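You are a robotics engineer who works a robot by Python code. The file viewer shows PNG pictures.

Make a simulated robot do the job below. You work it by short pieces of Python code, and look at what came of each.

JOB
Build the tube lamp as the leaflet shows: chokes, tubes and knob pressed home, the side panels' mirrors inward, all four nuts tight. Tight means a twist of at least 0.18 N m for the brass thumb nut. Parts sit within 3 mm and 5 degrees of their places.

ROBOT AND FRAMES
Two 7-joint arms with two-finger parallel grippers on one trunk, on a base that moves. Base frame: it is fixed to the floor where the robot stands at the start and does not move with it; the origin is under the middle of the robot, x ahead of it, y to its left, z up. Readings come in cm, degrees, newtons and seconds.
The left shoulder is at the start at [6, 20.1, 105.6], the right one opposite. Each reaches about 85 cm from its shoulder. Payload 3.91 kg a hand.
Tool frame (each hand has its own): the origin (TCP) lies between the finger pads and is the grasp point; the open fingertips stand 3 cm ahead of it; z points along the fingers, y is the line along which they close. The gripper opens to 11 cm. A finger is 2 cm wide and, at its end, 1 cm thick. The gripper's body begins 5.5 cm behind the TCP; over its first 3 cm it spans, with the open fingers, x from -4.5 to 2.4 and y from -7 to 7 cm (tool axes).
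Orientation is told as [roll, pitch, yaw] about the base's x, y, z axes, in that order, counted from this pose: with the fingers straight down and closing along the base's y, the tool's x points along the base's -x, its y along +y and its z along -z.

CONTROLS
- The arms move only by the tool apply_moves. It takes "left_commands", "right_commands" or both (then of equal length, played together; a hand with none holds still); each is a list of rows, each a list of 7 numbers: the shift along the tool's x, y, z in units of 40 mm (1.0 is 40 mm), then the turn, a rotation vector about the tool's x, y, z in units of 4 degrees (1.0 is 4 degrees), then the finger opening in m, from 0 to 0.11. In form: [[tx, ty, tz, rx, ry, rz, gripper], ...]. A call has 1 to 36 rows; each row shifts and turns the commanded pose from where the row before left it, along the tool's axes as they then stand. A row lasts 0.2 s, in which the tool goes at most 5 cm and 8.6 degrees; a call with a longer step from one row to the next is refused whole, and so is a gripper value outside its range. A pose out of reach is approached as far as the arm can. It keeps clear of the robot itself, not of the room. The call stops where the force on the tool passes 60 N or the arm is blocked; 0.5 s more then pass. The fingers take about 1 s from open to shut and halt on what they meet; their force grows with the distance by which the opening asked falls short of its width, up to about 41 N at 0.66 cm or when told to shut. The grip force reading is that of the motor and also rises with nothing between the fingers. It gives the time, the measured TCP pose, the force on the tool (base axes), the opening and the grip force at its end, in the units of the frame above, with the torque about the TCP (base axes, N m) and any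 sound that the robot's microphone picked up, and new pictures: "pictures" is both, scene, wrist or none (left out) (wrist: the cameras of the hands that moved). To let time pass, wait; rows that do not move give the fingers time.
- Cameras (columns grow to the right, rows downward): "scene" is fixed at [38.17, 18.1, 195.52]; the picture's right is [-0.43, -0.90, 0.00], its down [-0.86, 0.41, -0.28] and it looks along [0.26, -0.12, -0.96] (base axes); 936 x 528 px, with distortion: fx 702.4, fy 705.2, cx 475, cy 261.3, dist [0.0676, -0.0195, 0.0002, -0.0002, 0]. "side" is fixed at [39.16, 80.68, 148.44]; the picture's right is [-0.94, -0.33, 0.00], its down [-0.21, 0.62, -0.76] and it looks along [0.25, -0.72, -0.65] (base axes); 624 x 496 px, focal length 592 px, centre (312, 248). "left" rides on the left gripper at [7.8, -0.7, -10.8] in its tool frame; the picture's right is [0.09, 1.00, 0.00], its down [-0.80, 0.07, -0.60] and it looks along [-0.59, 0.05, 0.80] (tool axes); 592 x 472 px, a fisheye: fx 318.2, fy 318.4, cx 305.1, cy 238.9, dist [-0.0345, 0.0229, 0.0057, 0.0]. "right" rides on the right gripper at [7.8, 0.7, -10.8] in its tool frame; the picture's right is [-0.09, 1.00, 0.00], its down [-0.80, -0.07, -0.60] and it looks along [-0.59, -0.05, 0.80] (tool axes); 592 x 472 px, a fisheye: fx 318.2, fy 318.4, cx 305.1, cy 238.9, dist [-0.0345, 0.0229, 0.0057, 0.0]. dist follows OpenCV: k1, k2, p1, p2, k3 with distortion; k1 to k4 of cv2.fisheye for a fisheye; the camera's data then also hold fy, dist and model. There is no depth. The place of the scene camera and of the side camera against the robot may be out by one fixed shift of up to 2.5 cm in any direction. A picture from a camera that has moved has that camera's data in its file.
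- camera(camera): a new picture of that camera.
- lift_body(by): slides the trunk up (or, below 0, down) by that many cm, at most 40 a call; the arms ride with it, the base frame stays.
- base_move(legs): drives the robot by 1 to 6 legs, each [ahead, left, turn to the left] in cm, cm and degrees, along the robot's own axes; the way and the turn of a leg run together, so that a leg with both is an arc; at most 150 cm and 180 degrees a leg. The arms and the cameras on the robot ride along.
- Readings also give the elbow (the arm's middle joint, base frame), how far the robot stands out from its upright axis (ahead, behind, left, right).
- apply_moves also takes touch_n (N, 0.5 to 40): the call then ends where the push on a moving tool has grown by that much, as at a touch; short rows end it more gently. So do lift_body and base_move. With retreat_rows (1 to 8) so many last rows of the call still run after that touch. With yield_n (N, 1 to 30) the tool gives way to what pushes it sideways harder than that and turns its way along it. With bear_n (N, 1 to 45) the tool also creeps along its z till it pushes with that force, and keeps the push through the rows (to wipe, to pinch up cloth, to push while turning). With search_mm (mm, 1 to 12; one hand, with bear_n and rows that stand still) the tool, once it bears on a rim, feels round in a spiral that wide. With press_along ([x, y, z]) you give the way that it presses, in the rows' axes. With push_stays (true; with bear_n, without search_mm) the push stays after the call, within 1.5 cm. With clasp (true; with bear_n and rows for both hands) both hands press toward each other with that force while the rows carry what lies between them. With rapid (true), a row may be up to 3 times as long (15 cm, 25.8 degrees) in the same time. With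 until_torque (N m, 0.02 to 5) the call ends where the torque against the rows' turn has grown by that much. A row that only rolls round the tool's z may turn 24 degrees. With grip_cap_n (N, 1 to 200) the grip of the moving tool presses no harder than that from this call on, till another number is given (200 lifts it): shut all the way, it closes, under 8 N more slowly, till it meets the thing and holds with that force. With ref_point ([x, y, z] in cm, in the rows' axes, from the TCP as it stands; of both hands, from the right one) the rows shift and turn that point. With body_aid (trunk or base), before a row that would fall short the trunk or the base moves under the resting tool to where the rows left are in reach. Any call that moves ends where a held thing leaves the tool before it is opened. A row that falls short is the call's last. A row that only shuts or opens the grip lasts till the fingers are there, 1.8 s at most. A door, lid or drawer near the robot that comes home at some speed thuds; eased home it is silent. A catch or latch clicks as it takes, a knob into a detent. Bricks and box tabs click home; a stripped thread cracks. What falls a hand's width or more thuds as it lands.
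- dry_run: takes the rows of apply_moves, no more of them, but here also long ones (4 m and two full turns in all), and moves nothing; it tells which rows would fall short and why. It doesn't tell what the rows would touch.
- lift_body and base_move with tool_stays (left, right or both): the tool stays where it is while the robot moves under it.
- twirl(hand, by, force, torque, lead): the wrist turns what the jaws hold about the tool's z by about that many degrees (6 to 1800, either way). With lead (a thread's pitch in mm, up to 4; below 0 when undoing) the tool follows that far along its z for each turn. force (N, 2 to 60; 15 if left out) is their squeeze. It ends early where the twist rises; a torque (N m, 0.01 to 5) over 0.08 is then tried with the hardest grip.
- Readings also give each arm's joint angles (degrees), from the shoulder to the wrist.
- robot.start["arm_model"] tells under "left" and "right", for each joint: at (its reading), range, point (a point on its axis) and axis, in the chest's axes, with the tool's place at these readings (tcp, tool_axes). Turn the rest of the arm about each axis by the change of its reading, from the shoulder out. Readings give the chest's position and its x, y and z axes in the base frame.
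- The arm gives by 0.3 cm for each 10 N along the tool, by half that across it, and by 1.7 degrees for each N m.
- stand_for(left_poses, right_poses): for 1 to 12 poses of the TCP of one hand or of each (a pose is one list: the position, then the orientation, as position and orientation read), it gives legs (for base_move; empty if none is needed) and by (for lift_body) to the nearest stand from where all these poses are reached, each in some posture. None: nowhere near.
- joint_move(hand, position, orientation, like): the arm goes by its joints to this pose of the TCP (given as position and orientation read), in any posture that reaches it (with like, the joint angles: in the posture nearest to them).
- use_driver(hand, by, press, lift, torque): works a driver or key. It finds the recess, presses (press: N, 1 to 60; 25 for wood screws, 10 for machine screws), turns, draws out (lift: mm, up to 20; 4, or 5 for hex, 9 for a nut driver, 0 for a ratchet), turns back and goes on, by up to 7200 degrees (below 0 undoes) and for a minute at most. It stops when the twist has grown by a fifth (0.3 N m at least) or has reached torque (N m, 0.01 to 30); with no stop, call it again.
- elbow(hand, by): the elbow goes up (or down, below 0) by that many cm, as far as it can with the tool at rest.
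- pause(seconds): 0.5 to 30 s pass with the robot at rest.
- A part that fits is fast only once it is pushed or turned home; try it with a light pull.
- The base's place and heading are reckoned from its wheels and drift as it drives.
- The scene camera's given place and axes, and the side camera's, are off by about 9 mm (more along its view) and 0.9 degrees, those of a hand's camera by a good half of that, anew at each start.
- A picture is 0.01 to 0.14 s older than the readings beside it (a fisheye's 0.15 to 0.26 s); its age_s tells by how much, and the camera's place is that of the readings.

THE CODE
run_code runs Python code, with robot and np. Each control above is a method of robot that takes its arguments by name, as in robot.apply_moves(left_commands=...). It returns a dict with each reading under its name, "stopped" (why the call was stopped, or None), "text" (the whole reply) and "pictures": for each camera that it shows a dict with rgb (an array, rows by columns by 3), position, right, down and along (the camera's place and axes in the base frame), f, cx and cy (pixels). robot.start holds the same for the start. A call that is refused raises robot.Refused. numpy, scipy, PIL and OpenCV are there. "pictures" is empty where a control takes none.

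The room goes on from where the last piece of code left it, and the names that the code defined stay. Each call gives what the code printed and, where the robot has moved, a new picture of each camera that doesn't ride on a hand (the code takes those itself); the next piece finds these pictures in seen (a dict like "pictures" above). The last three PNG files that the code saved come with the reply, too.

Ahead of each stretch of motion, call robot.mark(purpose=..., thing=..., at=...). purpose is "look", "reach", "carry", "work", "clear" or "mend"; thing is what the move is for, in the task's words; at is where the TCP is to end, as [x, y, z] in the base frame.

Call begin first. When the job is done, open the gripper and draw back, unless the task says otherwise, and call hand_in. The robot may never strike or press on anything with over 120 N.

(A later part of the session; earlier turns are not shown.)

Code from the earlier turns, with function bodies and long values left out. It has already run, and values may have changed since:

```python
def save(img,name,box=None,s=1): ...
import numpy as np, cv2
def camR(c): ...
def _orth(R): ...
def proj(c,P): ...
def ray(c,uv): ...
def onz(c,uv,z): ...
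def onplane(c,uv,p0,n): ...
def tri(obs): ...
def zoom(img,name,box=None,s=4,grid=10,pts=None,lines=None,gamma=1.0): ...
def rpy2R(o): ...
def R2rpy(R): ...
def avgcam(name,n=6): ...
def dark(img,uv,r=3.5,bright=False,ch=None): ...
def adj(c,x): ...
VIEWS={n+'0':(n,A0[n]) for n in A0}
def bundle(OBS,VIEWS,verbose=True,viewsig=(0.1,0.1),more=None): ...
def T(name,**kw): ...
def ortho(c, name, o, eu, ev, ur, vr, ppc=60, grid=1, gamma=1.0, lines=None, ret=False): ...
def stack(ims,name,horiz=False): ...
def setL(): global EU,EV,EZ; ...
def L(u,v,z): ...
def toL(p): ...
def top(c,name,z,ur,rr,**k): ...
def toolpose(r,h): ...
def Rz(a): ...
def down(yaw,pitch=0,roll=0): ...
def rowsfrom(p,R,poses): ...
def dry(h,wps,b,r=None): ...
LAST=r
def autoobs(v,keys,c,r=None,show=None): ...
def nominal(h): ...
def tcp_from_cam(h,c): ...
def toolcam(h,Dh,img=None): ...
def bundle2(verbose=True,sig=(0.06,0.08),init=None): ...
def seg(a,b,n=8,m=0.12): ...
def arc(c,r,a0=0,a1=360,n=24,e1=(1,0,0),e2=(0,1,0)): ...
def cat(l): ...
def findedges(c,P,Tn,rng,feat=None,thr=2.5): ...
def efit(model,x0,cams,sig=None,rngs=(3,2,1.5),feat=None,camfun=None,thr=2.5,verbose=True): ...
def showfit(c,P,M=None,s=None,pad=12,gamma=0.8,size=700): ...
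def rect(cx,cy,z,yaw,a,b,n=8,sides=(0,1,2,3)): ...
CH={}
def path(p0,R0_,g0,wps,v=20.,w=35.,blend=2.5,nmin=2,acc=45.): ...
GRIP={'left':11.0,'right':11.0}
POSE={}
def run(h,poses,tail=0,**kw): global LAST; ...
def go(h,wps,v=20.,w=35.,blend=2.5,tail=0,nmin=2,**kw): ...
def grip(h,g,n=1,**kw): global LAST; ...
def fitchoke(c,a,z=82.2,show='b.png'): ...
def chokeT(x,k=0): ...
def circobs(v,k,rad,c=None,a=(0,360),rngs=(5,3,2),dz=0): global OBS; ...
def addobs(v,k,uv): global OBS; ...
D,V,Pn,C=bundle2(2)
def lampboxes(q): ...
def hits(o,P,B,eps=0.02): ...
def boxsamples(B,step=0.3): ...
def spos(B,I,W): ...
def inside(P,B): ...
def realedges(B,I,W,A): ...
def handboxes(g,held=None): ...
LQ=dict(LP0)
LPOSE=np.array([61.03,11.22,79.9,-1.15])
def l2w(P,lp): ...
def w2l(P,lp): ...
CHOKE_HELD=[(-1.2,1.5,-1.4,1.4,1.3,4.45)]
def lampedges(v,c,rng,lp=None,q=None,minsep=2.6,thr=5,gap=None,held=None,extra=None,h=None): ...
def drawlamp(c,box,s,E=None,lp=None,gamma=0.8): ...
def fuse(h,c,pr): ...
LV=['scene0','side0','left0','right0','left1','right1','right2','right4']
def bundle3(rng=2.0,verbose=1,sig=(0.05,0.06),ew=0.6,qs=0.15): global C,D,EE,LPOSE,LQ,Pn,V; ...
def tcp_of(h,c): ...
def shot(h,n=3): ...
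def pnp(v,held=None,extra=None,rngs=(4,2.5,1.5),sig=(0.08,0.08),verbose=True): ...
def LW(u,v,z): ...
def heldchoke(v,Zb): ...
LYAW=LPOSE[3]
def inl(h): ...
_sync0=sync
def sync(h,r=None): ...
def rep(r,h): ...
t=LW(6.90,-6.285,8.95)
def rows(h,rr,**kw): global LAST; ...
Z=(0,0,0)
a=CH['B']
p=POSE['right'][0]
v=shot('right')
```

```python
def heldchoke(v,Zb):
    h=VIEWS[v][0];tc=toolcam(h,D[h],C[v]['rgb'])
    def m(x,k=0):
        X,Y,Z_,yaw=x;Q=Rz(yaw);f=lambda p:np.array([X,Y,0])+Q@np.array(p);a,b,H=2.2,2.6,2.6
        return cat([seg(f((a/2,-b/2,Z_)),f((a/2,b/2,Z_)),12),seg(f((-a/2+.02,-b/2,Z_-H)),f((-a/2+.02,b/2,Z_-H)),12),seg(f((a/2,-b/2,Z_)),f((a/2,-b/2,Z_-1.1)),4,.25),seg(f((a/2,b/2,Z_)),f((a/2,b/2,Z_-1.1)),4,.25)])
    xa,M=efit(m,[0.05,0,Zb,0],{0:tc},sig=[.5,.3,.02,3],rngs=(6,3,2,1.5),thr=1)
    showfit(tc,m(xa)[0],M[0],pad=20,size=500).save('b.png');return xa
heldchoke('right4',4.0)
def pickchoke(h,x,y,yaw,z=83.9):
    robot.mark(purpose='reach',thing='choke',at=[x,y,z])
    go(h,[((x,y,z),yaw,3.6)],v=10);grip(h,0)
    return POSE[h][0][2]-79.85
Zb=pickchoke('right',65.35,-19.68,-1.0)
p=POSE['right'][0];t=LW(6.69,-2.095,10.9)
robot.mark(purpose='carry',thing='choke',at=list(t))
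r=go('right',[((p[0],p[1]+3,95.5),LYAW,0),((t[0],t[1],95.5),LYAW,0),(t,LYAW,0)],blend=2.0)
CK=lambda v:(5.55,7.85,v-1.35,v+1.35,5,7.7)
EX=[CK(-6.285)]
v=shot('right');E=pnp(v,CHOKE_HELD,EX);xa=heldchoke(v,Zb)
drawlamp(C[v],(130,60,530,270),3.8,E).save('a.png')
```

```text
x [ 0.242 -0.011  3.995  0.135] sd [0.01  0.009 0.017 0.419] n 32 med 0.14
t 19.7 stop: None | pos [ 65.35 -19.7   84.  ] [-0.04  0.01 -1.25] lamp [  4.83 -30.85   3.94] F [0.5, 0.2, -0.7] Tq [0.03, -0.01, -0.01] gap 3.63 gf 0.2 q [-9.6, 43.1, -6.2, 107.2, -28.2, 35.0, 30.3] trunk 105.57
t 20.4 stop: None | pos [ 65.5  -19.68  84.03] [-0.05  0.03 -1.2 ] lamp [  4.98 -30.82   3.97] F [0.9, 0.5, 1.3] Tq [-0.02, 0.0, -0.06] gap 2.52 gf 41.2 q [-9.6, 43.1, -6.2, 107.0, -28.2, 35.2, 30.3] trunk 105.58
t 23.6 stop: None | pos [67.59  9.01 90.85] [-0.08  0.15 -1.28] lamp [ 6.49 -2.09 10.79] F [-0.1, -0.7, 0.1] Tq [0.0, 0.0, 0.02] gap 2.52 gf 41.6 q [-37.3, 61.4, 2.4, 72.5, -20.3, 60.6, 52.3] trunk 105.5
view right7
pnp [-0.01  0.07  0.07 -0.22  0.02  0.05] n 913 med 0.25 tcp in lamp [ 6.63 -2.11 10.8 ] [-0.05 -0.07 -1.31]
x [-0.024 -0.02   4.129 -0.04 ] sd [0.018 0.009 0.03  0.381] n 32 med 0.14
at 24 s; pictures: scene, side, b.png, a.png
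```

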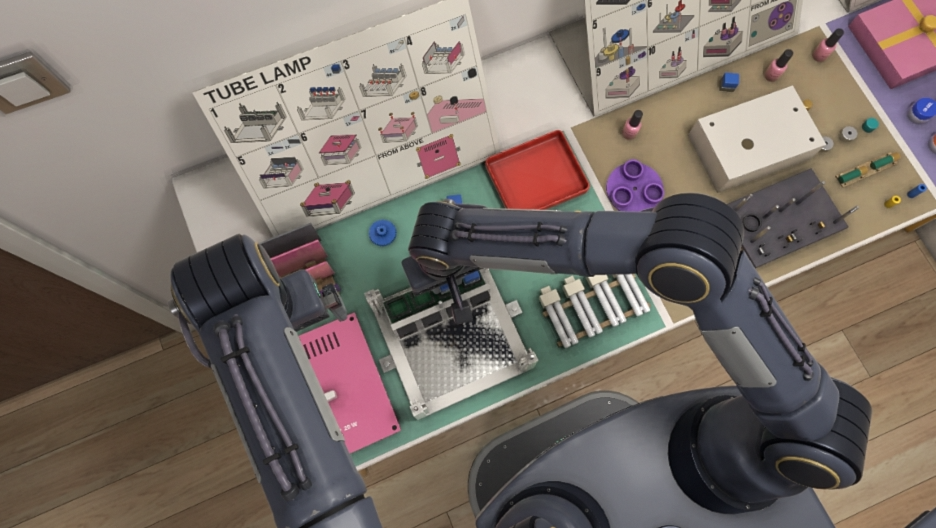

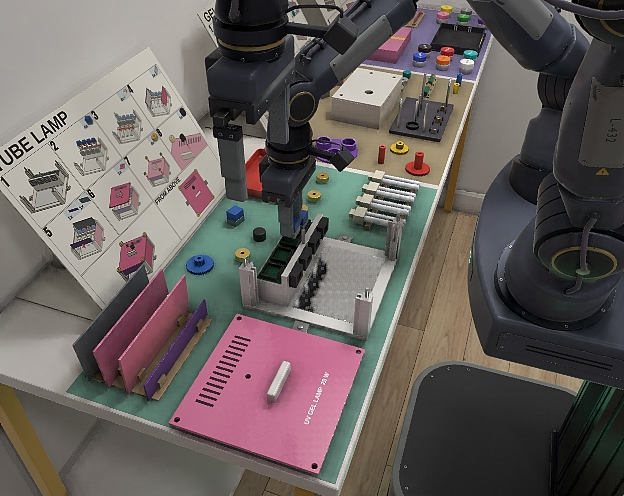

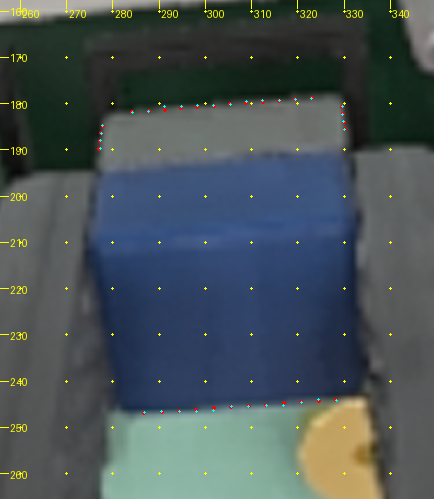

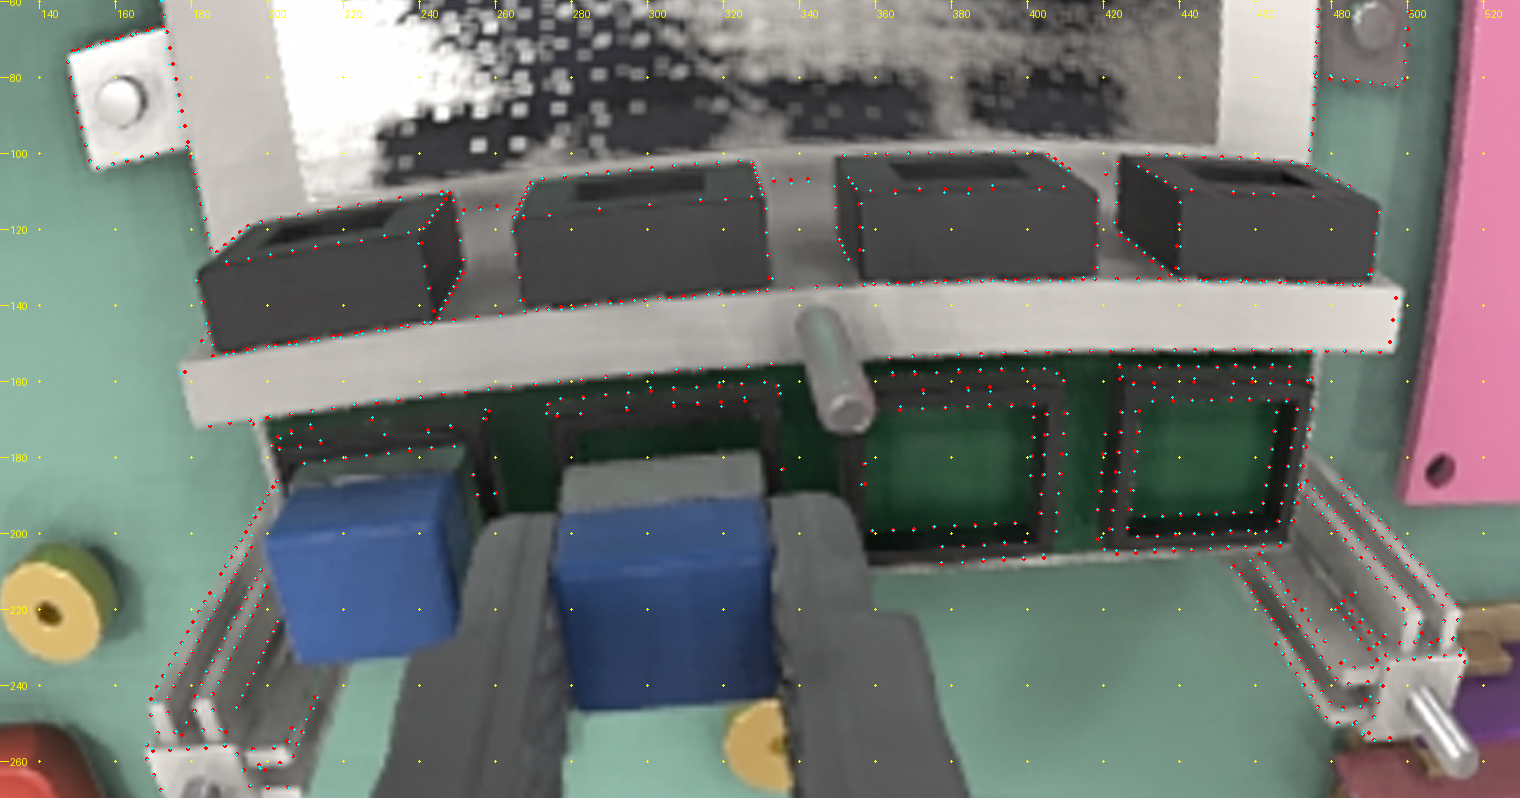

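```python
def seatchoke(h,vv,xa):
    u=6.70+xa[0];v_=vv-xa[1];z=4.95+xa[2];t=LW(u,v_,z-0.4)
    robot.mark(purpose='work',thing='choke',at=list(LW(u,v_,z)))
    r=go(h,[(LW(u,v_,z+1.1),LYAW,0),(t,LYAW,0)],v=2.5,blend=0,touch_n=14,tail=2)
    print('home z',z)
    if 'snap' in r['text'] and inl(h)[2]<z+0.2:
        d=r[h+'_ft_force'][2]*0.04+0.2
        r=rows(h,[(0,0,-d/2),(0,0,-d/2),Z,Z])
    return r
r=seatchoke('right',-2.095,xa)
```

```text
t 25.1 stop: None | pos [67.77  9.04 89.12] [ 0.26 -0.01 -0.67] lamp [ 6.67 -2.06  9.06] F [0.6, -2.2, 9.4] Tq [-0.13, 0.09, 0.05] gap 2.52 gf 41.1 q [-36.9, 63.0, 2.1, 72.9, -20.7, 58.3, 52.0] trunk 105.52
   > heard: snap
home z 9.078936371763636
t 26.0 stop: None | pos [67.78  9.04 89.13] [ 0.26  0.   -0.66] lamp [ 6.68 -2.06  9.07] F [2.0, -0.3, -4.8] Tq [-0.06, -0.01, 0.0] gap 2.52 gf 40.4 q [-36.9, 62.9, 2.1, 73.1, -20.6, 58.2, 52.1] trunk 105.49
at 26 s; pictures: scene, side
```

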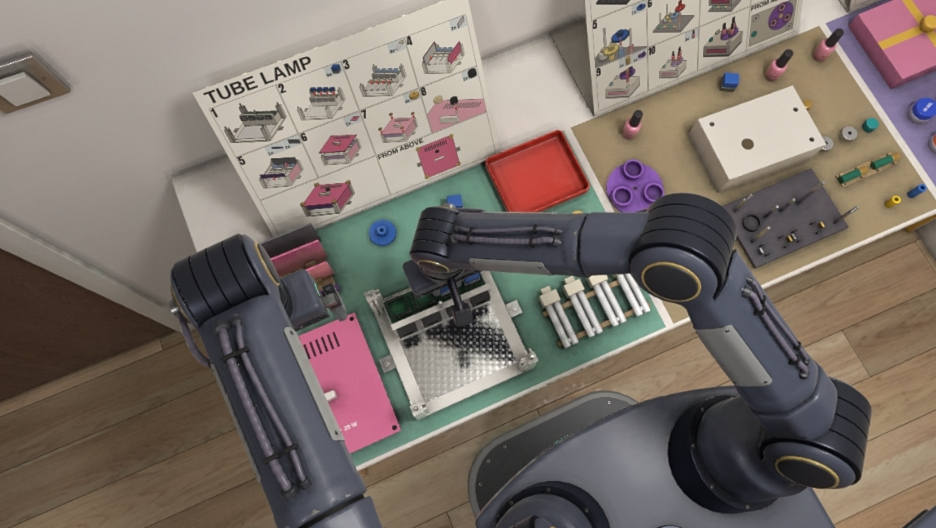

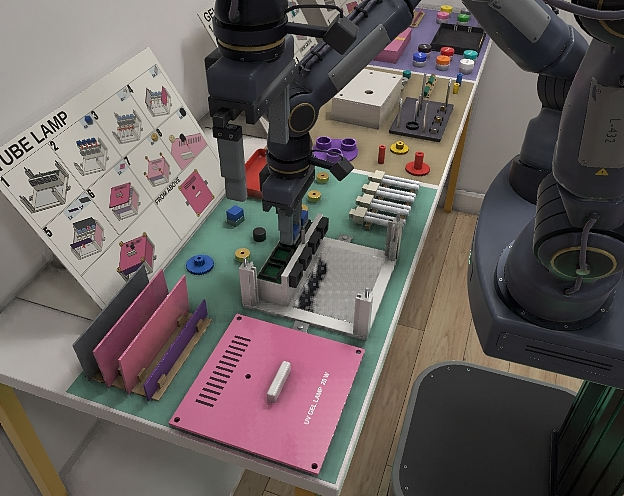

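```python
T('mixer leaflet 5',scene=(594.8,23.8),side=(232,65.5))
T('mixer leaflet 9',scene=(598.5,72),side=(253,101))
T('bottle2 top',scene=(787.5,53),side=(339,57))
T('bottle1 top',scene=(638,114.5),side=(299,106))
a=CH['D'];p=POSE['right'][0]
wps=[((p[0],p[1],94.8),down(LYAW),3.2),((72,-3,95),down(-5),3.5),((a[0]-1,a[1]+2,93),down(a[3]),3.8),((a[0],a[1],87.3),down(a[3]),3.8)]
print(robot.dry_run(right_commands=rowsfrom(*POSE['right'],wps+[((a[0],a[1],83.9),down(a[3]),3.8)]))['text'])
```

```text
mixer leaflet 5 [ 95.56 -30.54  95.28] [[-0.2, -0.3], [0.3, 0.1]]
mixer leaflet 9 [ 90.99 -30.35  87.84] [[-0.4, -0.5], [0.5, 0.2]]
bottle2 top [ 80.67 -62.11  86.93] [[-0.0, -0.0], [0.0, 0.0]]
bottle1 top [ 81.24 -33.08  87.02] [[-0.1, -0.1], [0.1, 0.0]]
every row is in reach
at 26 s; pictures: scene, side
```

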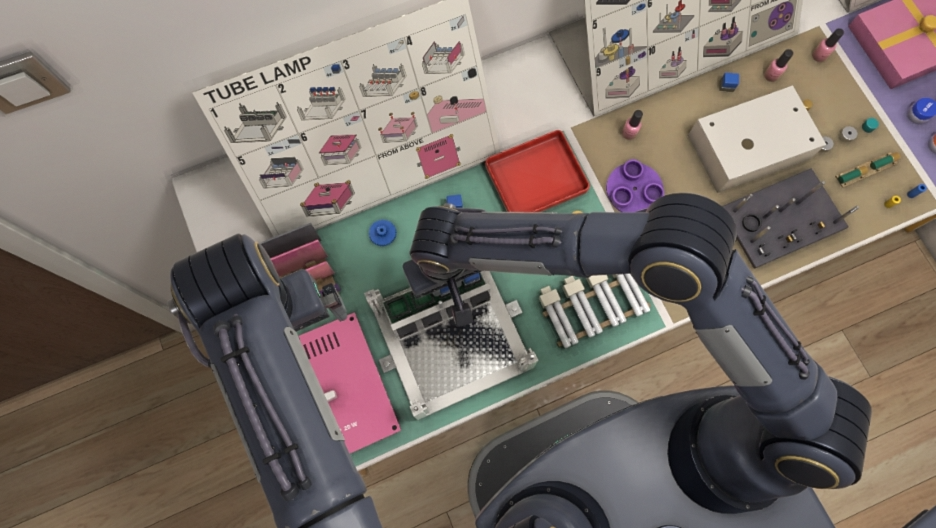

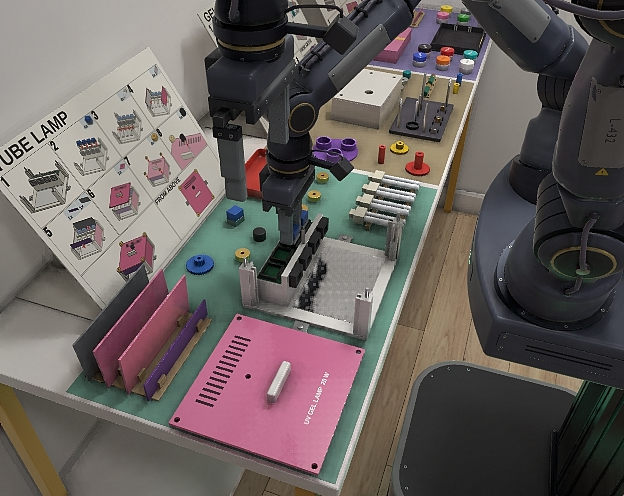

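```python
robot.mark(purpose='clear',thing='choke',at=[p[0],p[1],94.8])
r=grip('right',3.1)
robot.mark(purpose='reach',thing='choke',at=[a[0],a[1],87.3])
p=POSE['right'][0]
r=go('right',[((p[0],p[1],95.2),LYAW,3.1),((a[0]-0.5,a[1]+2,93.5),a[3],3.8),((a[0],a[1],87.3),a[3],3.8)],v=22,blend=2.0)
v=shot('right');x=fitchoke(C[v],a,82.43)
zoom(C[v]['rgb'],'a.png',(0,0,592,330),2.6,grid=20)
```

```text
t 27.6 stop: None | pos [67.82  9.05 89.15] [ 0.19  0.02 -0.65] lamp [ 6.72 -2.05  9.09] F [-0.3, -0.9, 0.3] Tq [0.04, 0.01, 0.02] gap 3.14 gf 0.1 q [-36.9, 63.0, 2.1, 72.8, -20.6, 58.5, 51.9] trunk 105.5
t 32.8 stop: None | pos [ 81.84 -53.92  87.63] [ -0.09  -0.2  -31.65] lamp [ 22.   -64.73   7.57] F [-0.5, 1.3, 0.9] Tq [-0.03, 0.01, 0.02] gap 3.82 gf 0.0 q [24.5, 63.0, -8.4, 31.6, -10.5, 76.1, 5.8] trunk 105.49
view right8
x [ 82.267 -53.834 -31.687   2.13    2.621] sd [0.007 0.006 0.591 0.014 0.011] n 32 med 0.24
at 33 s; pictures: scene, side, b.png, a.png
```

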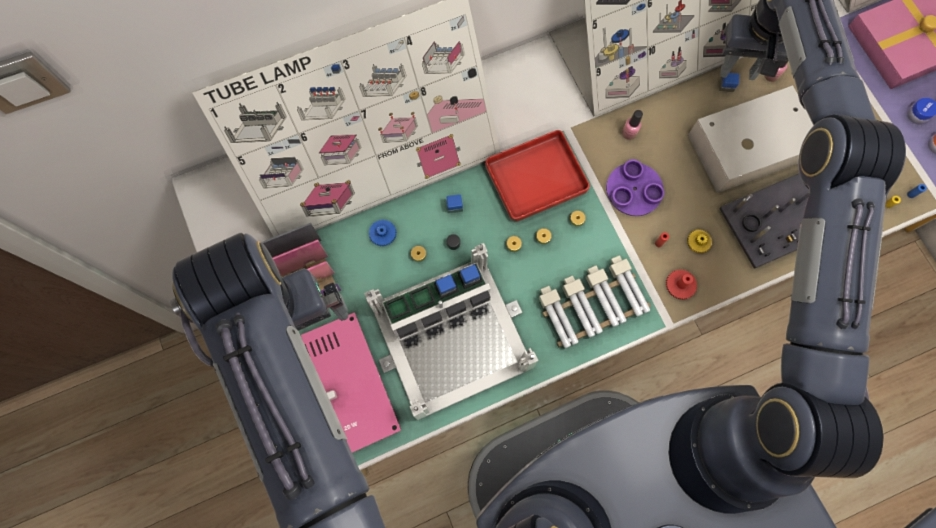

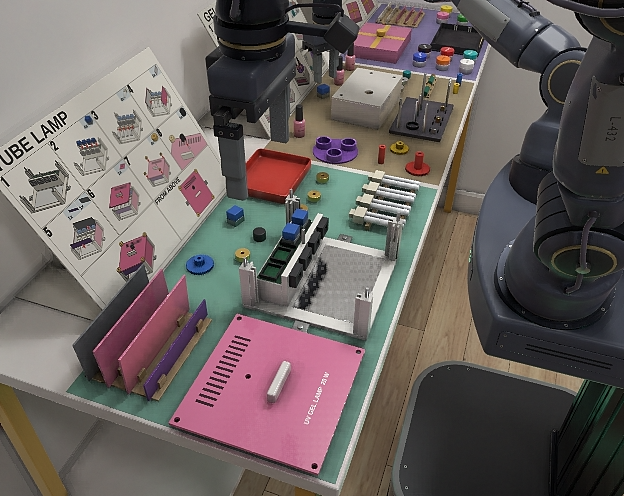

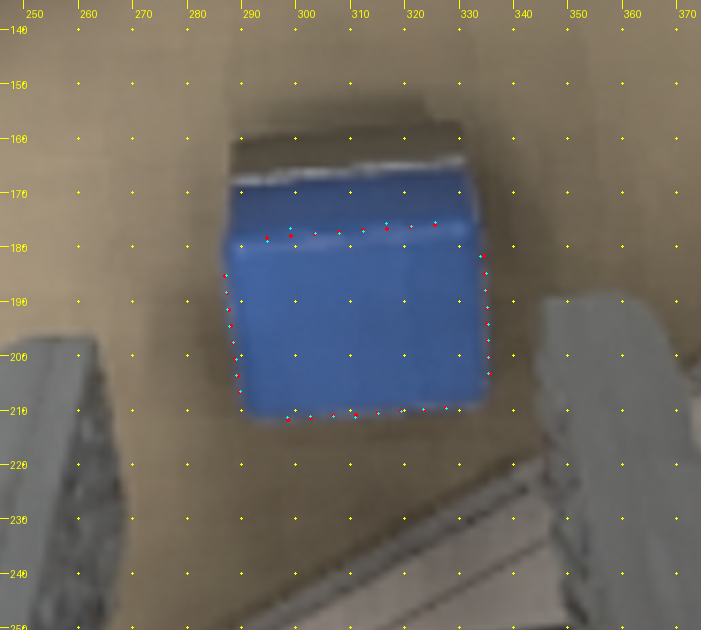

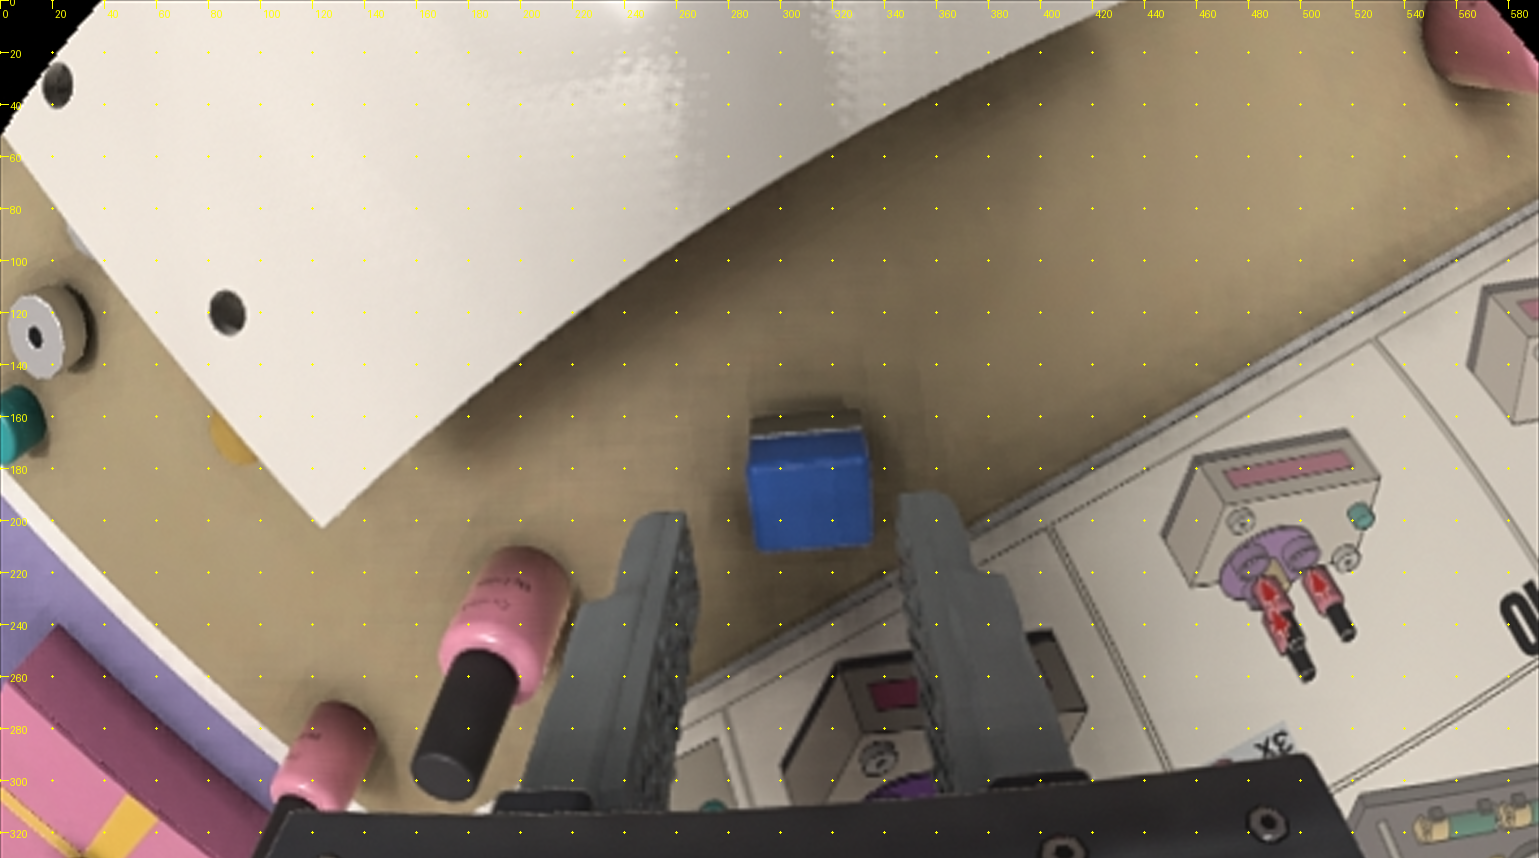

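```python
Zb=pickchoke('right',82.26,-53.85,-31.5)
p=POSE['right'][0];t=LW(6.75,2.095,10.9)
robot.mark(purpose='carry',thing='choke',at=list(t))
r=go('right',[((p[0]-1.0,p[1]+1,94.5),-31,0),((t[0]+1,-2,95.8),LYAW,0),((t[0],t[1],95.6),LYAW,0),(t,LYAW,0)],v=22,blend=2.0)
EX=[CK(-6.285),CK(-2.095)]
v=shot('right');E=pnp(v,CHOKE_HELD,EX);xa=heldchoke(v,Zb)
drawlamp(C[v],(90,60,490,270),3.8,E).save('a.png')
```

```text
t 34.0 stop: None | pos [ 82.19 -53.75  83.8 ] [  0.12   0.06 -31.5 ] lamp [ 22.35 -64.54   3.74] F [-0.5, 0.8, -0.4] Tq [0.01, -0.02, 0.03] gap 3.61 gf 0.0 q [25.5, 67.5, -8.2, 29.1, -10.3, 74.2, 5.5] trunk 105.49
t 34.8 stop: None | pos [ 82.21 -53.74  83.79] [  0.12   0.14 -31.5 ] lamp [ 22.37 -64.54   3.73] F [0.1, 0.6, 0.8] Tq [0.02, 0.01, 0.01] gap 2.55 gf 40.2 q [25.6, 67.6, -8.2, 28.8, -10.2, 74.5, 5.5] trunk 105.49
t 40.3 stop: None | pos [67.87 13.14 91.05] [ 0.02 -0.14 -0.97] lamp [ 6.69  2.04 10.99] F [0.5, 0.1, -0.8] Tq [0.01, -0.01, -0.02] gap 2.55 gf 41.1 q [-40.6, 66.5, 2.4, 63.8, -19.0, 64.5, 53.3] trunk 105.42
view right9
pnp [ 0.08 -0.01  0.05 -0.09 -0.07  0.  ] n 834 med 0.25 tcp in lamp [ 6.74  2.1  10.96] [-0.05 -0.22 -1.01]
x [-0.014 -0.016  3.965 -0.444] sd [0.016 0.011 0.024 0.408] n 32 med 0.23
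at 40 s; pictures: scene, side, b.png, a.png
```

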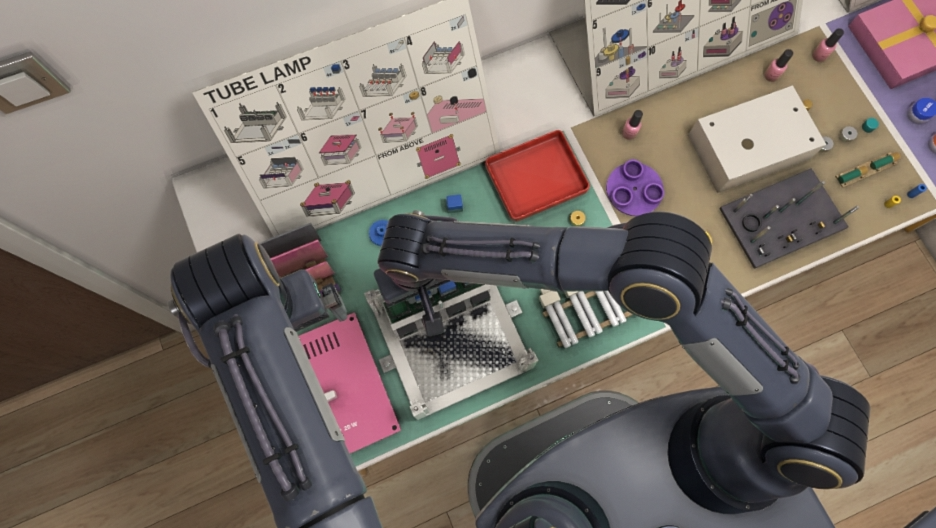

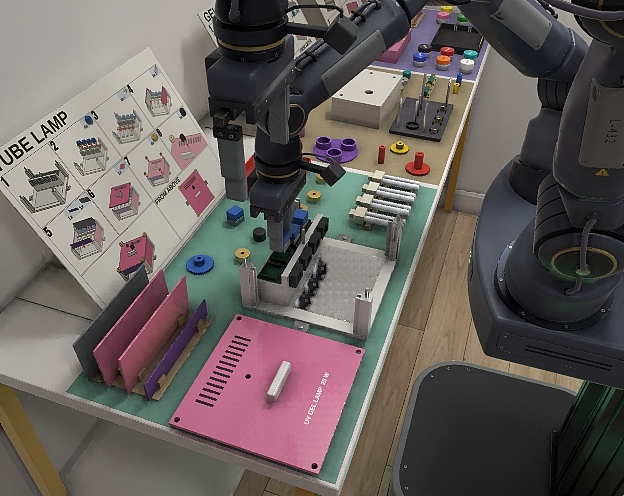

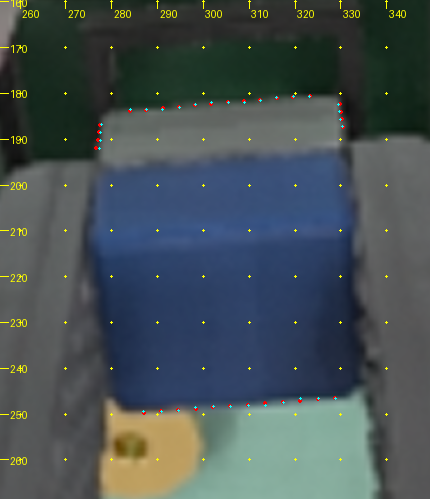

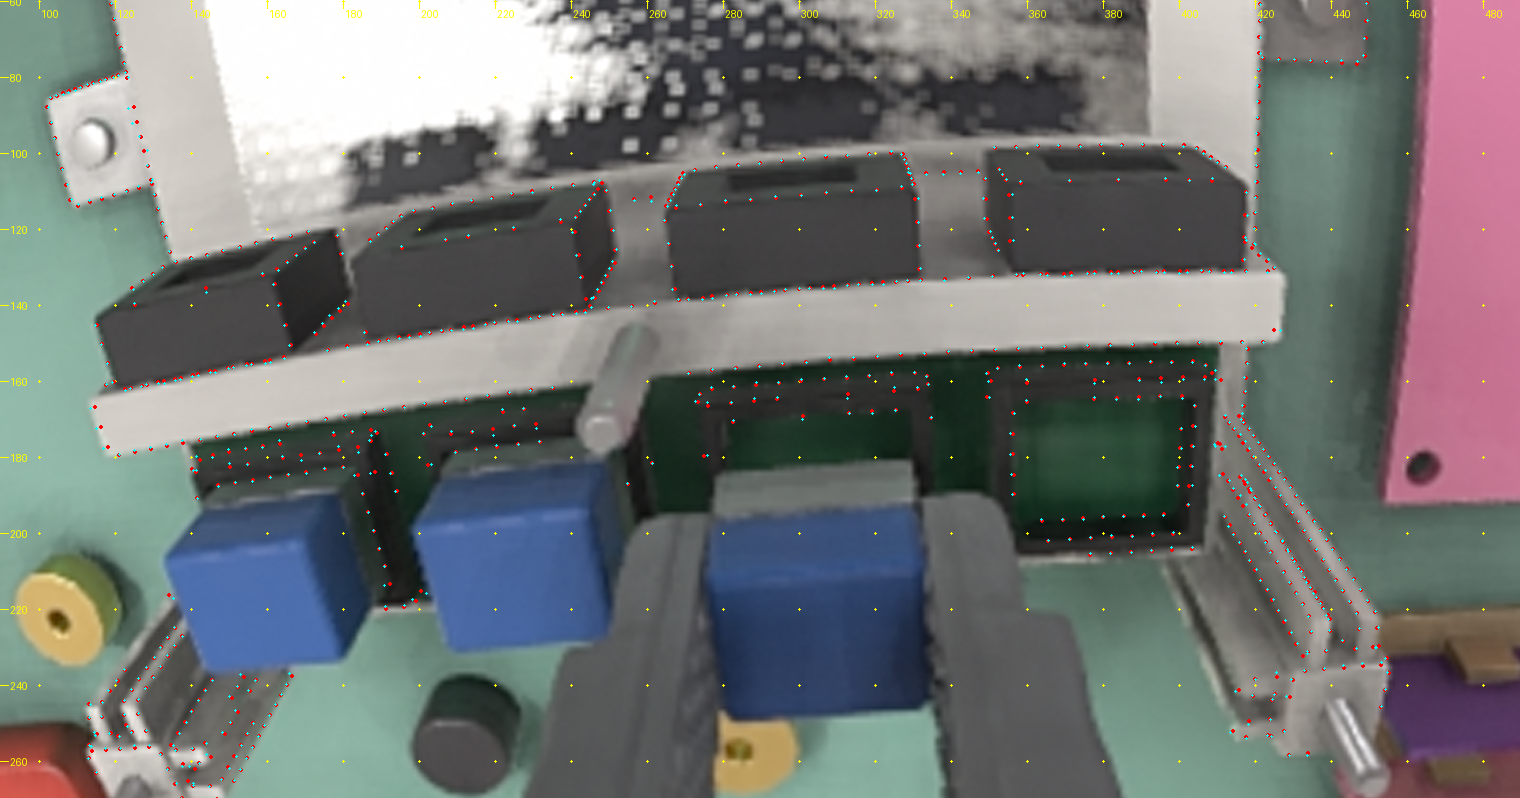

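```python
r=seatchoke('right',2.095,xa)
```

```text
t 42.1 stop: None | pos [67.74 13.19 89.01] [ 0.32 -0.11 -0.91] lamp [6.56 2.09 8.95] F [2.6, 5.4, 7.1] Tq [-0.02, 0.19, 0.03] gap 2.55 gf 40.9 q [-40.2, 68.0, 2.2, 64.7, -19.1, 61.8, 53.5] trunk 105.43
   > heard: snap
home z 8.915166334288648
t 43.0 stop: None | pos [67.74 13.19 89.01] [ 0.32 -0.11 -0.91] lamp [6.56 2.09 8.96] F [1.6, 4.3, -1.8] Tq [0.14, 0.02, 0.04] gap 2.55 gf 41.4 q [-40.2, 67.9, 2.1, 64.9, -19.1, 61.8, 53.5] trunk 105.41
at 43 s; pictures: scene, side
```

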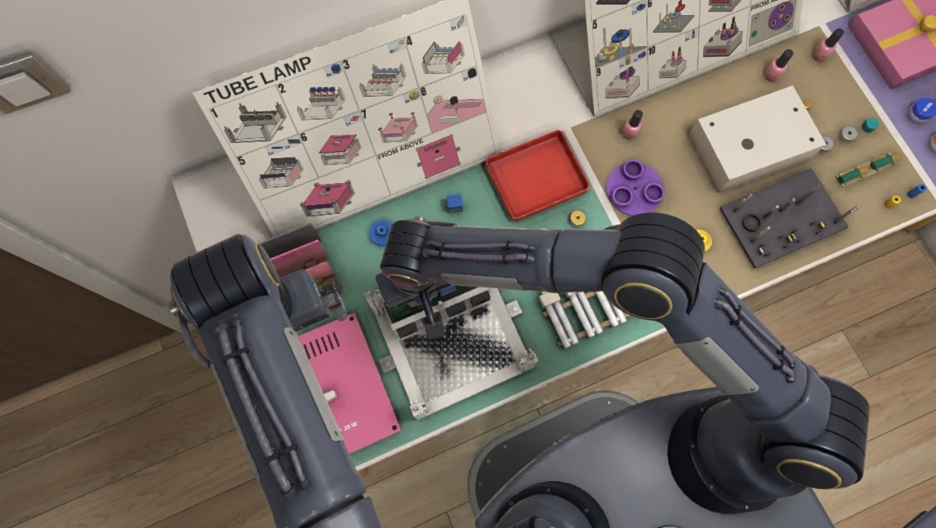

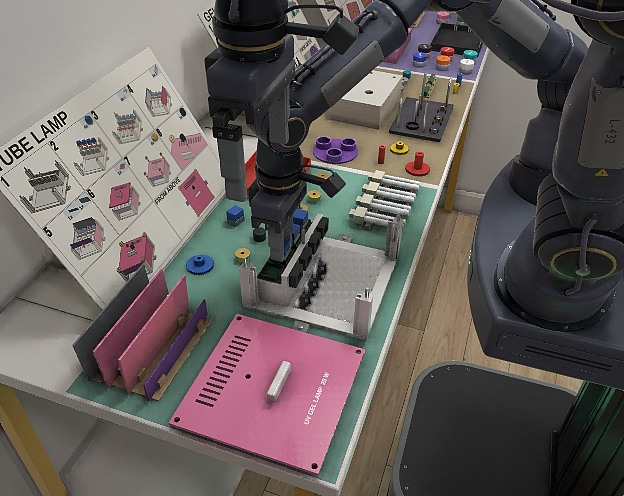

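```python
r=rows('right',[(0,0,-0.15),Z,Z])
LV+=['right5','right6','right7','right9']
ims=[circobs('right6','N2',1.29),circobs('right6','N3',1.29),circobs('right7','N2',1.29),circobs('right9','N2',1.29)]
for v,k,rr in [('right7','LFR',5.5),('right9','LFR',6),('right8','H2',10)]:
    uv=proj(C[v],Pn[k])[0];q=dark(C[v]['rgb'],uv,rr,ch=0);print(k,uv,q);addobs(v,k,q)
stack(ims,'c.png',True)
ED=bundle3(1.5)
zoom(C['right6']['rgb'],'a.png',(240,0,592,200),4.4,grid=20,gamma=0.8)
stack([ortho(C[v],None,LW(LQ['s1'],0,0),-EV,EZ,(-8.5,8.5),(4,7.6),ppc=90,grid=0.5,gamma=0.5) for v in ['right5','right9','right0']],'b.png')
```

```text
t 43.7 stop: None | pos [67.75 13.19 89.02] [ 0.31 -0.11 -0.91] lamp [6.56 2.09 8.96] F [2.8, 4.4, -6.4] Tq [0.12, 0.0, 0.0] gap 2.55 gf 41.0 q [-40.2, 67.9, 2.1, 65.0, -19.1, 61.8, 53.5] trunk 105.35
x [70.662 -5.228  1.248] sd [0.008 0.008 0.006] n 32 med 0.11
x [ 69.841 -10.356   1.265] sd [0.008 0.007 0.005] n 32 med 0.13
x [70.818 -5.013  1.278] sd [0.009 0.009 0.006] n 32 med 0.11
x [70.938 -5.12   1.28 ] sd [0.009 0.01  0.007] n 32 med 0.12
LFR [508.27525976 183.12305586] [508.16674472 183.28633444]
LFR [463.83544644 182.37943425] [463.72355035 182.40560019]
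H2 [ 89.48637992 119.71718441] [ 86.94388294 119.82090174]
E [ 0.15 -0.07 -0.03  0.94  3.  ] cost 675.9 lamp [61.15  11.26  80.112 -1.137]
{'B': 10.25, 'zb': 0.45, 'a1': 3.22, 'a2': 4.2, 'b': 8.3, 'zw': 6.95, 'u2': 8.63, 'zk': 4.75, 'pu': 8.45, 'pb': 8.16, 'zp': 4.95, 'us': 6.67, 'ia': 2.32, 'ib': 2.72, 't': 0.27, 'zr': 5.6, 'pitch': 4.18, 's1': 2.01, 'sw': 1.52, 'zs1': 4.54, 'zs2': 6.95, 'pc': 9.47, 'pw': 0.78, 'zt': 8.18, 'sl': 0.24, 'ft': 0.29, 'fl': 0.7, 'zf': 7.99, 'tb': 12.43, 'tw': 1.17, 'tz': 0.2}
scene [-0.75 -2.41  0.81 -0.1   0.39 -0.86]
side [-1.23 -0.61  0.81  0.21  0.68 -0.09]
left [-0.16 -0.19 -0.69  0.28 -0.03  0.17]
right [-0.12 -0.2   0.2   0.73  0.   -0.06]
mount left [  8.12  -1.04 -11.36]
mount right [  7.91   0.69 -10.51]
left0 [-0.04  0.    0.03  0.01 -0.01 -0.02]
right0 [ 0.04 -0.02 -0.02  0.03  0.03  0.  ]
left1 [-0.06  0.02 -0.08 -0.01 -0.03 -0.02]
right1 [ 0.07 -0.12 -0.14  0.09  0.08  0.01]
right2 [-0.   -0.05  0.1   0.02 -0.06 -0.05]
right4 [ 0.02  0.09 -0.02 -0.    0.01  0.01]
right5 [-0.06 -0.02 -0.   -0.   -0.01  0.03]
right6 [-0.06  0.01  0.01 -0.02 -0.03 -0.02]
right7 [-0.    0.08  0.04 -0.07  0.    0.02]
right8 [ 0.05 -0.03  0.03  0.    0.02  0.01]
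right9 [ 0.05 -0.01  0.01 -0.   -0.01 -0.  ]
at 44 s; pictures: scene, side, c.png, a.png, b.png
```

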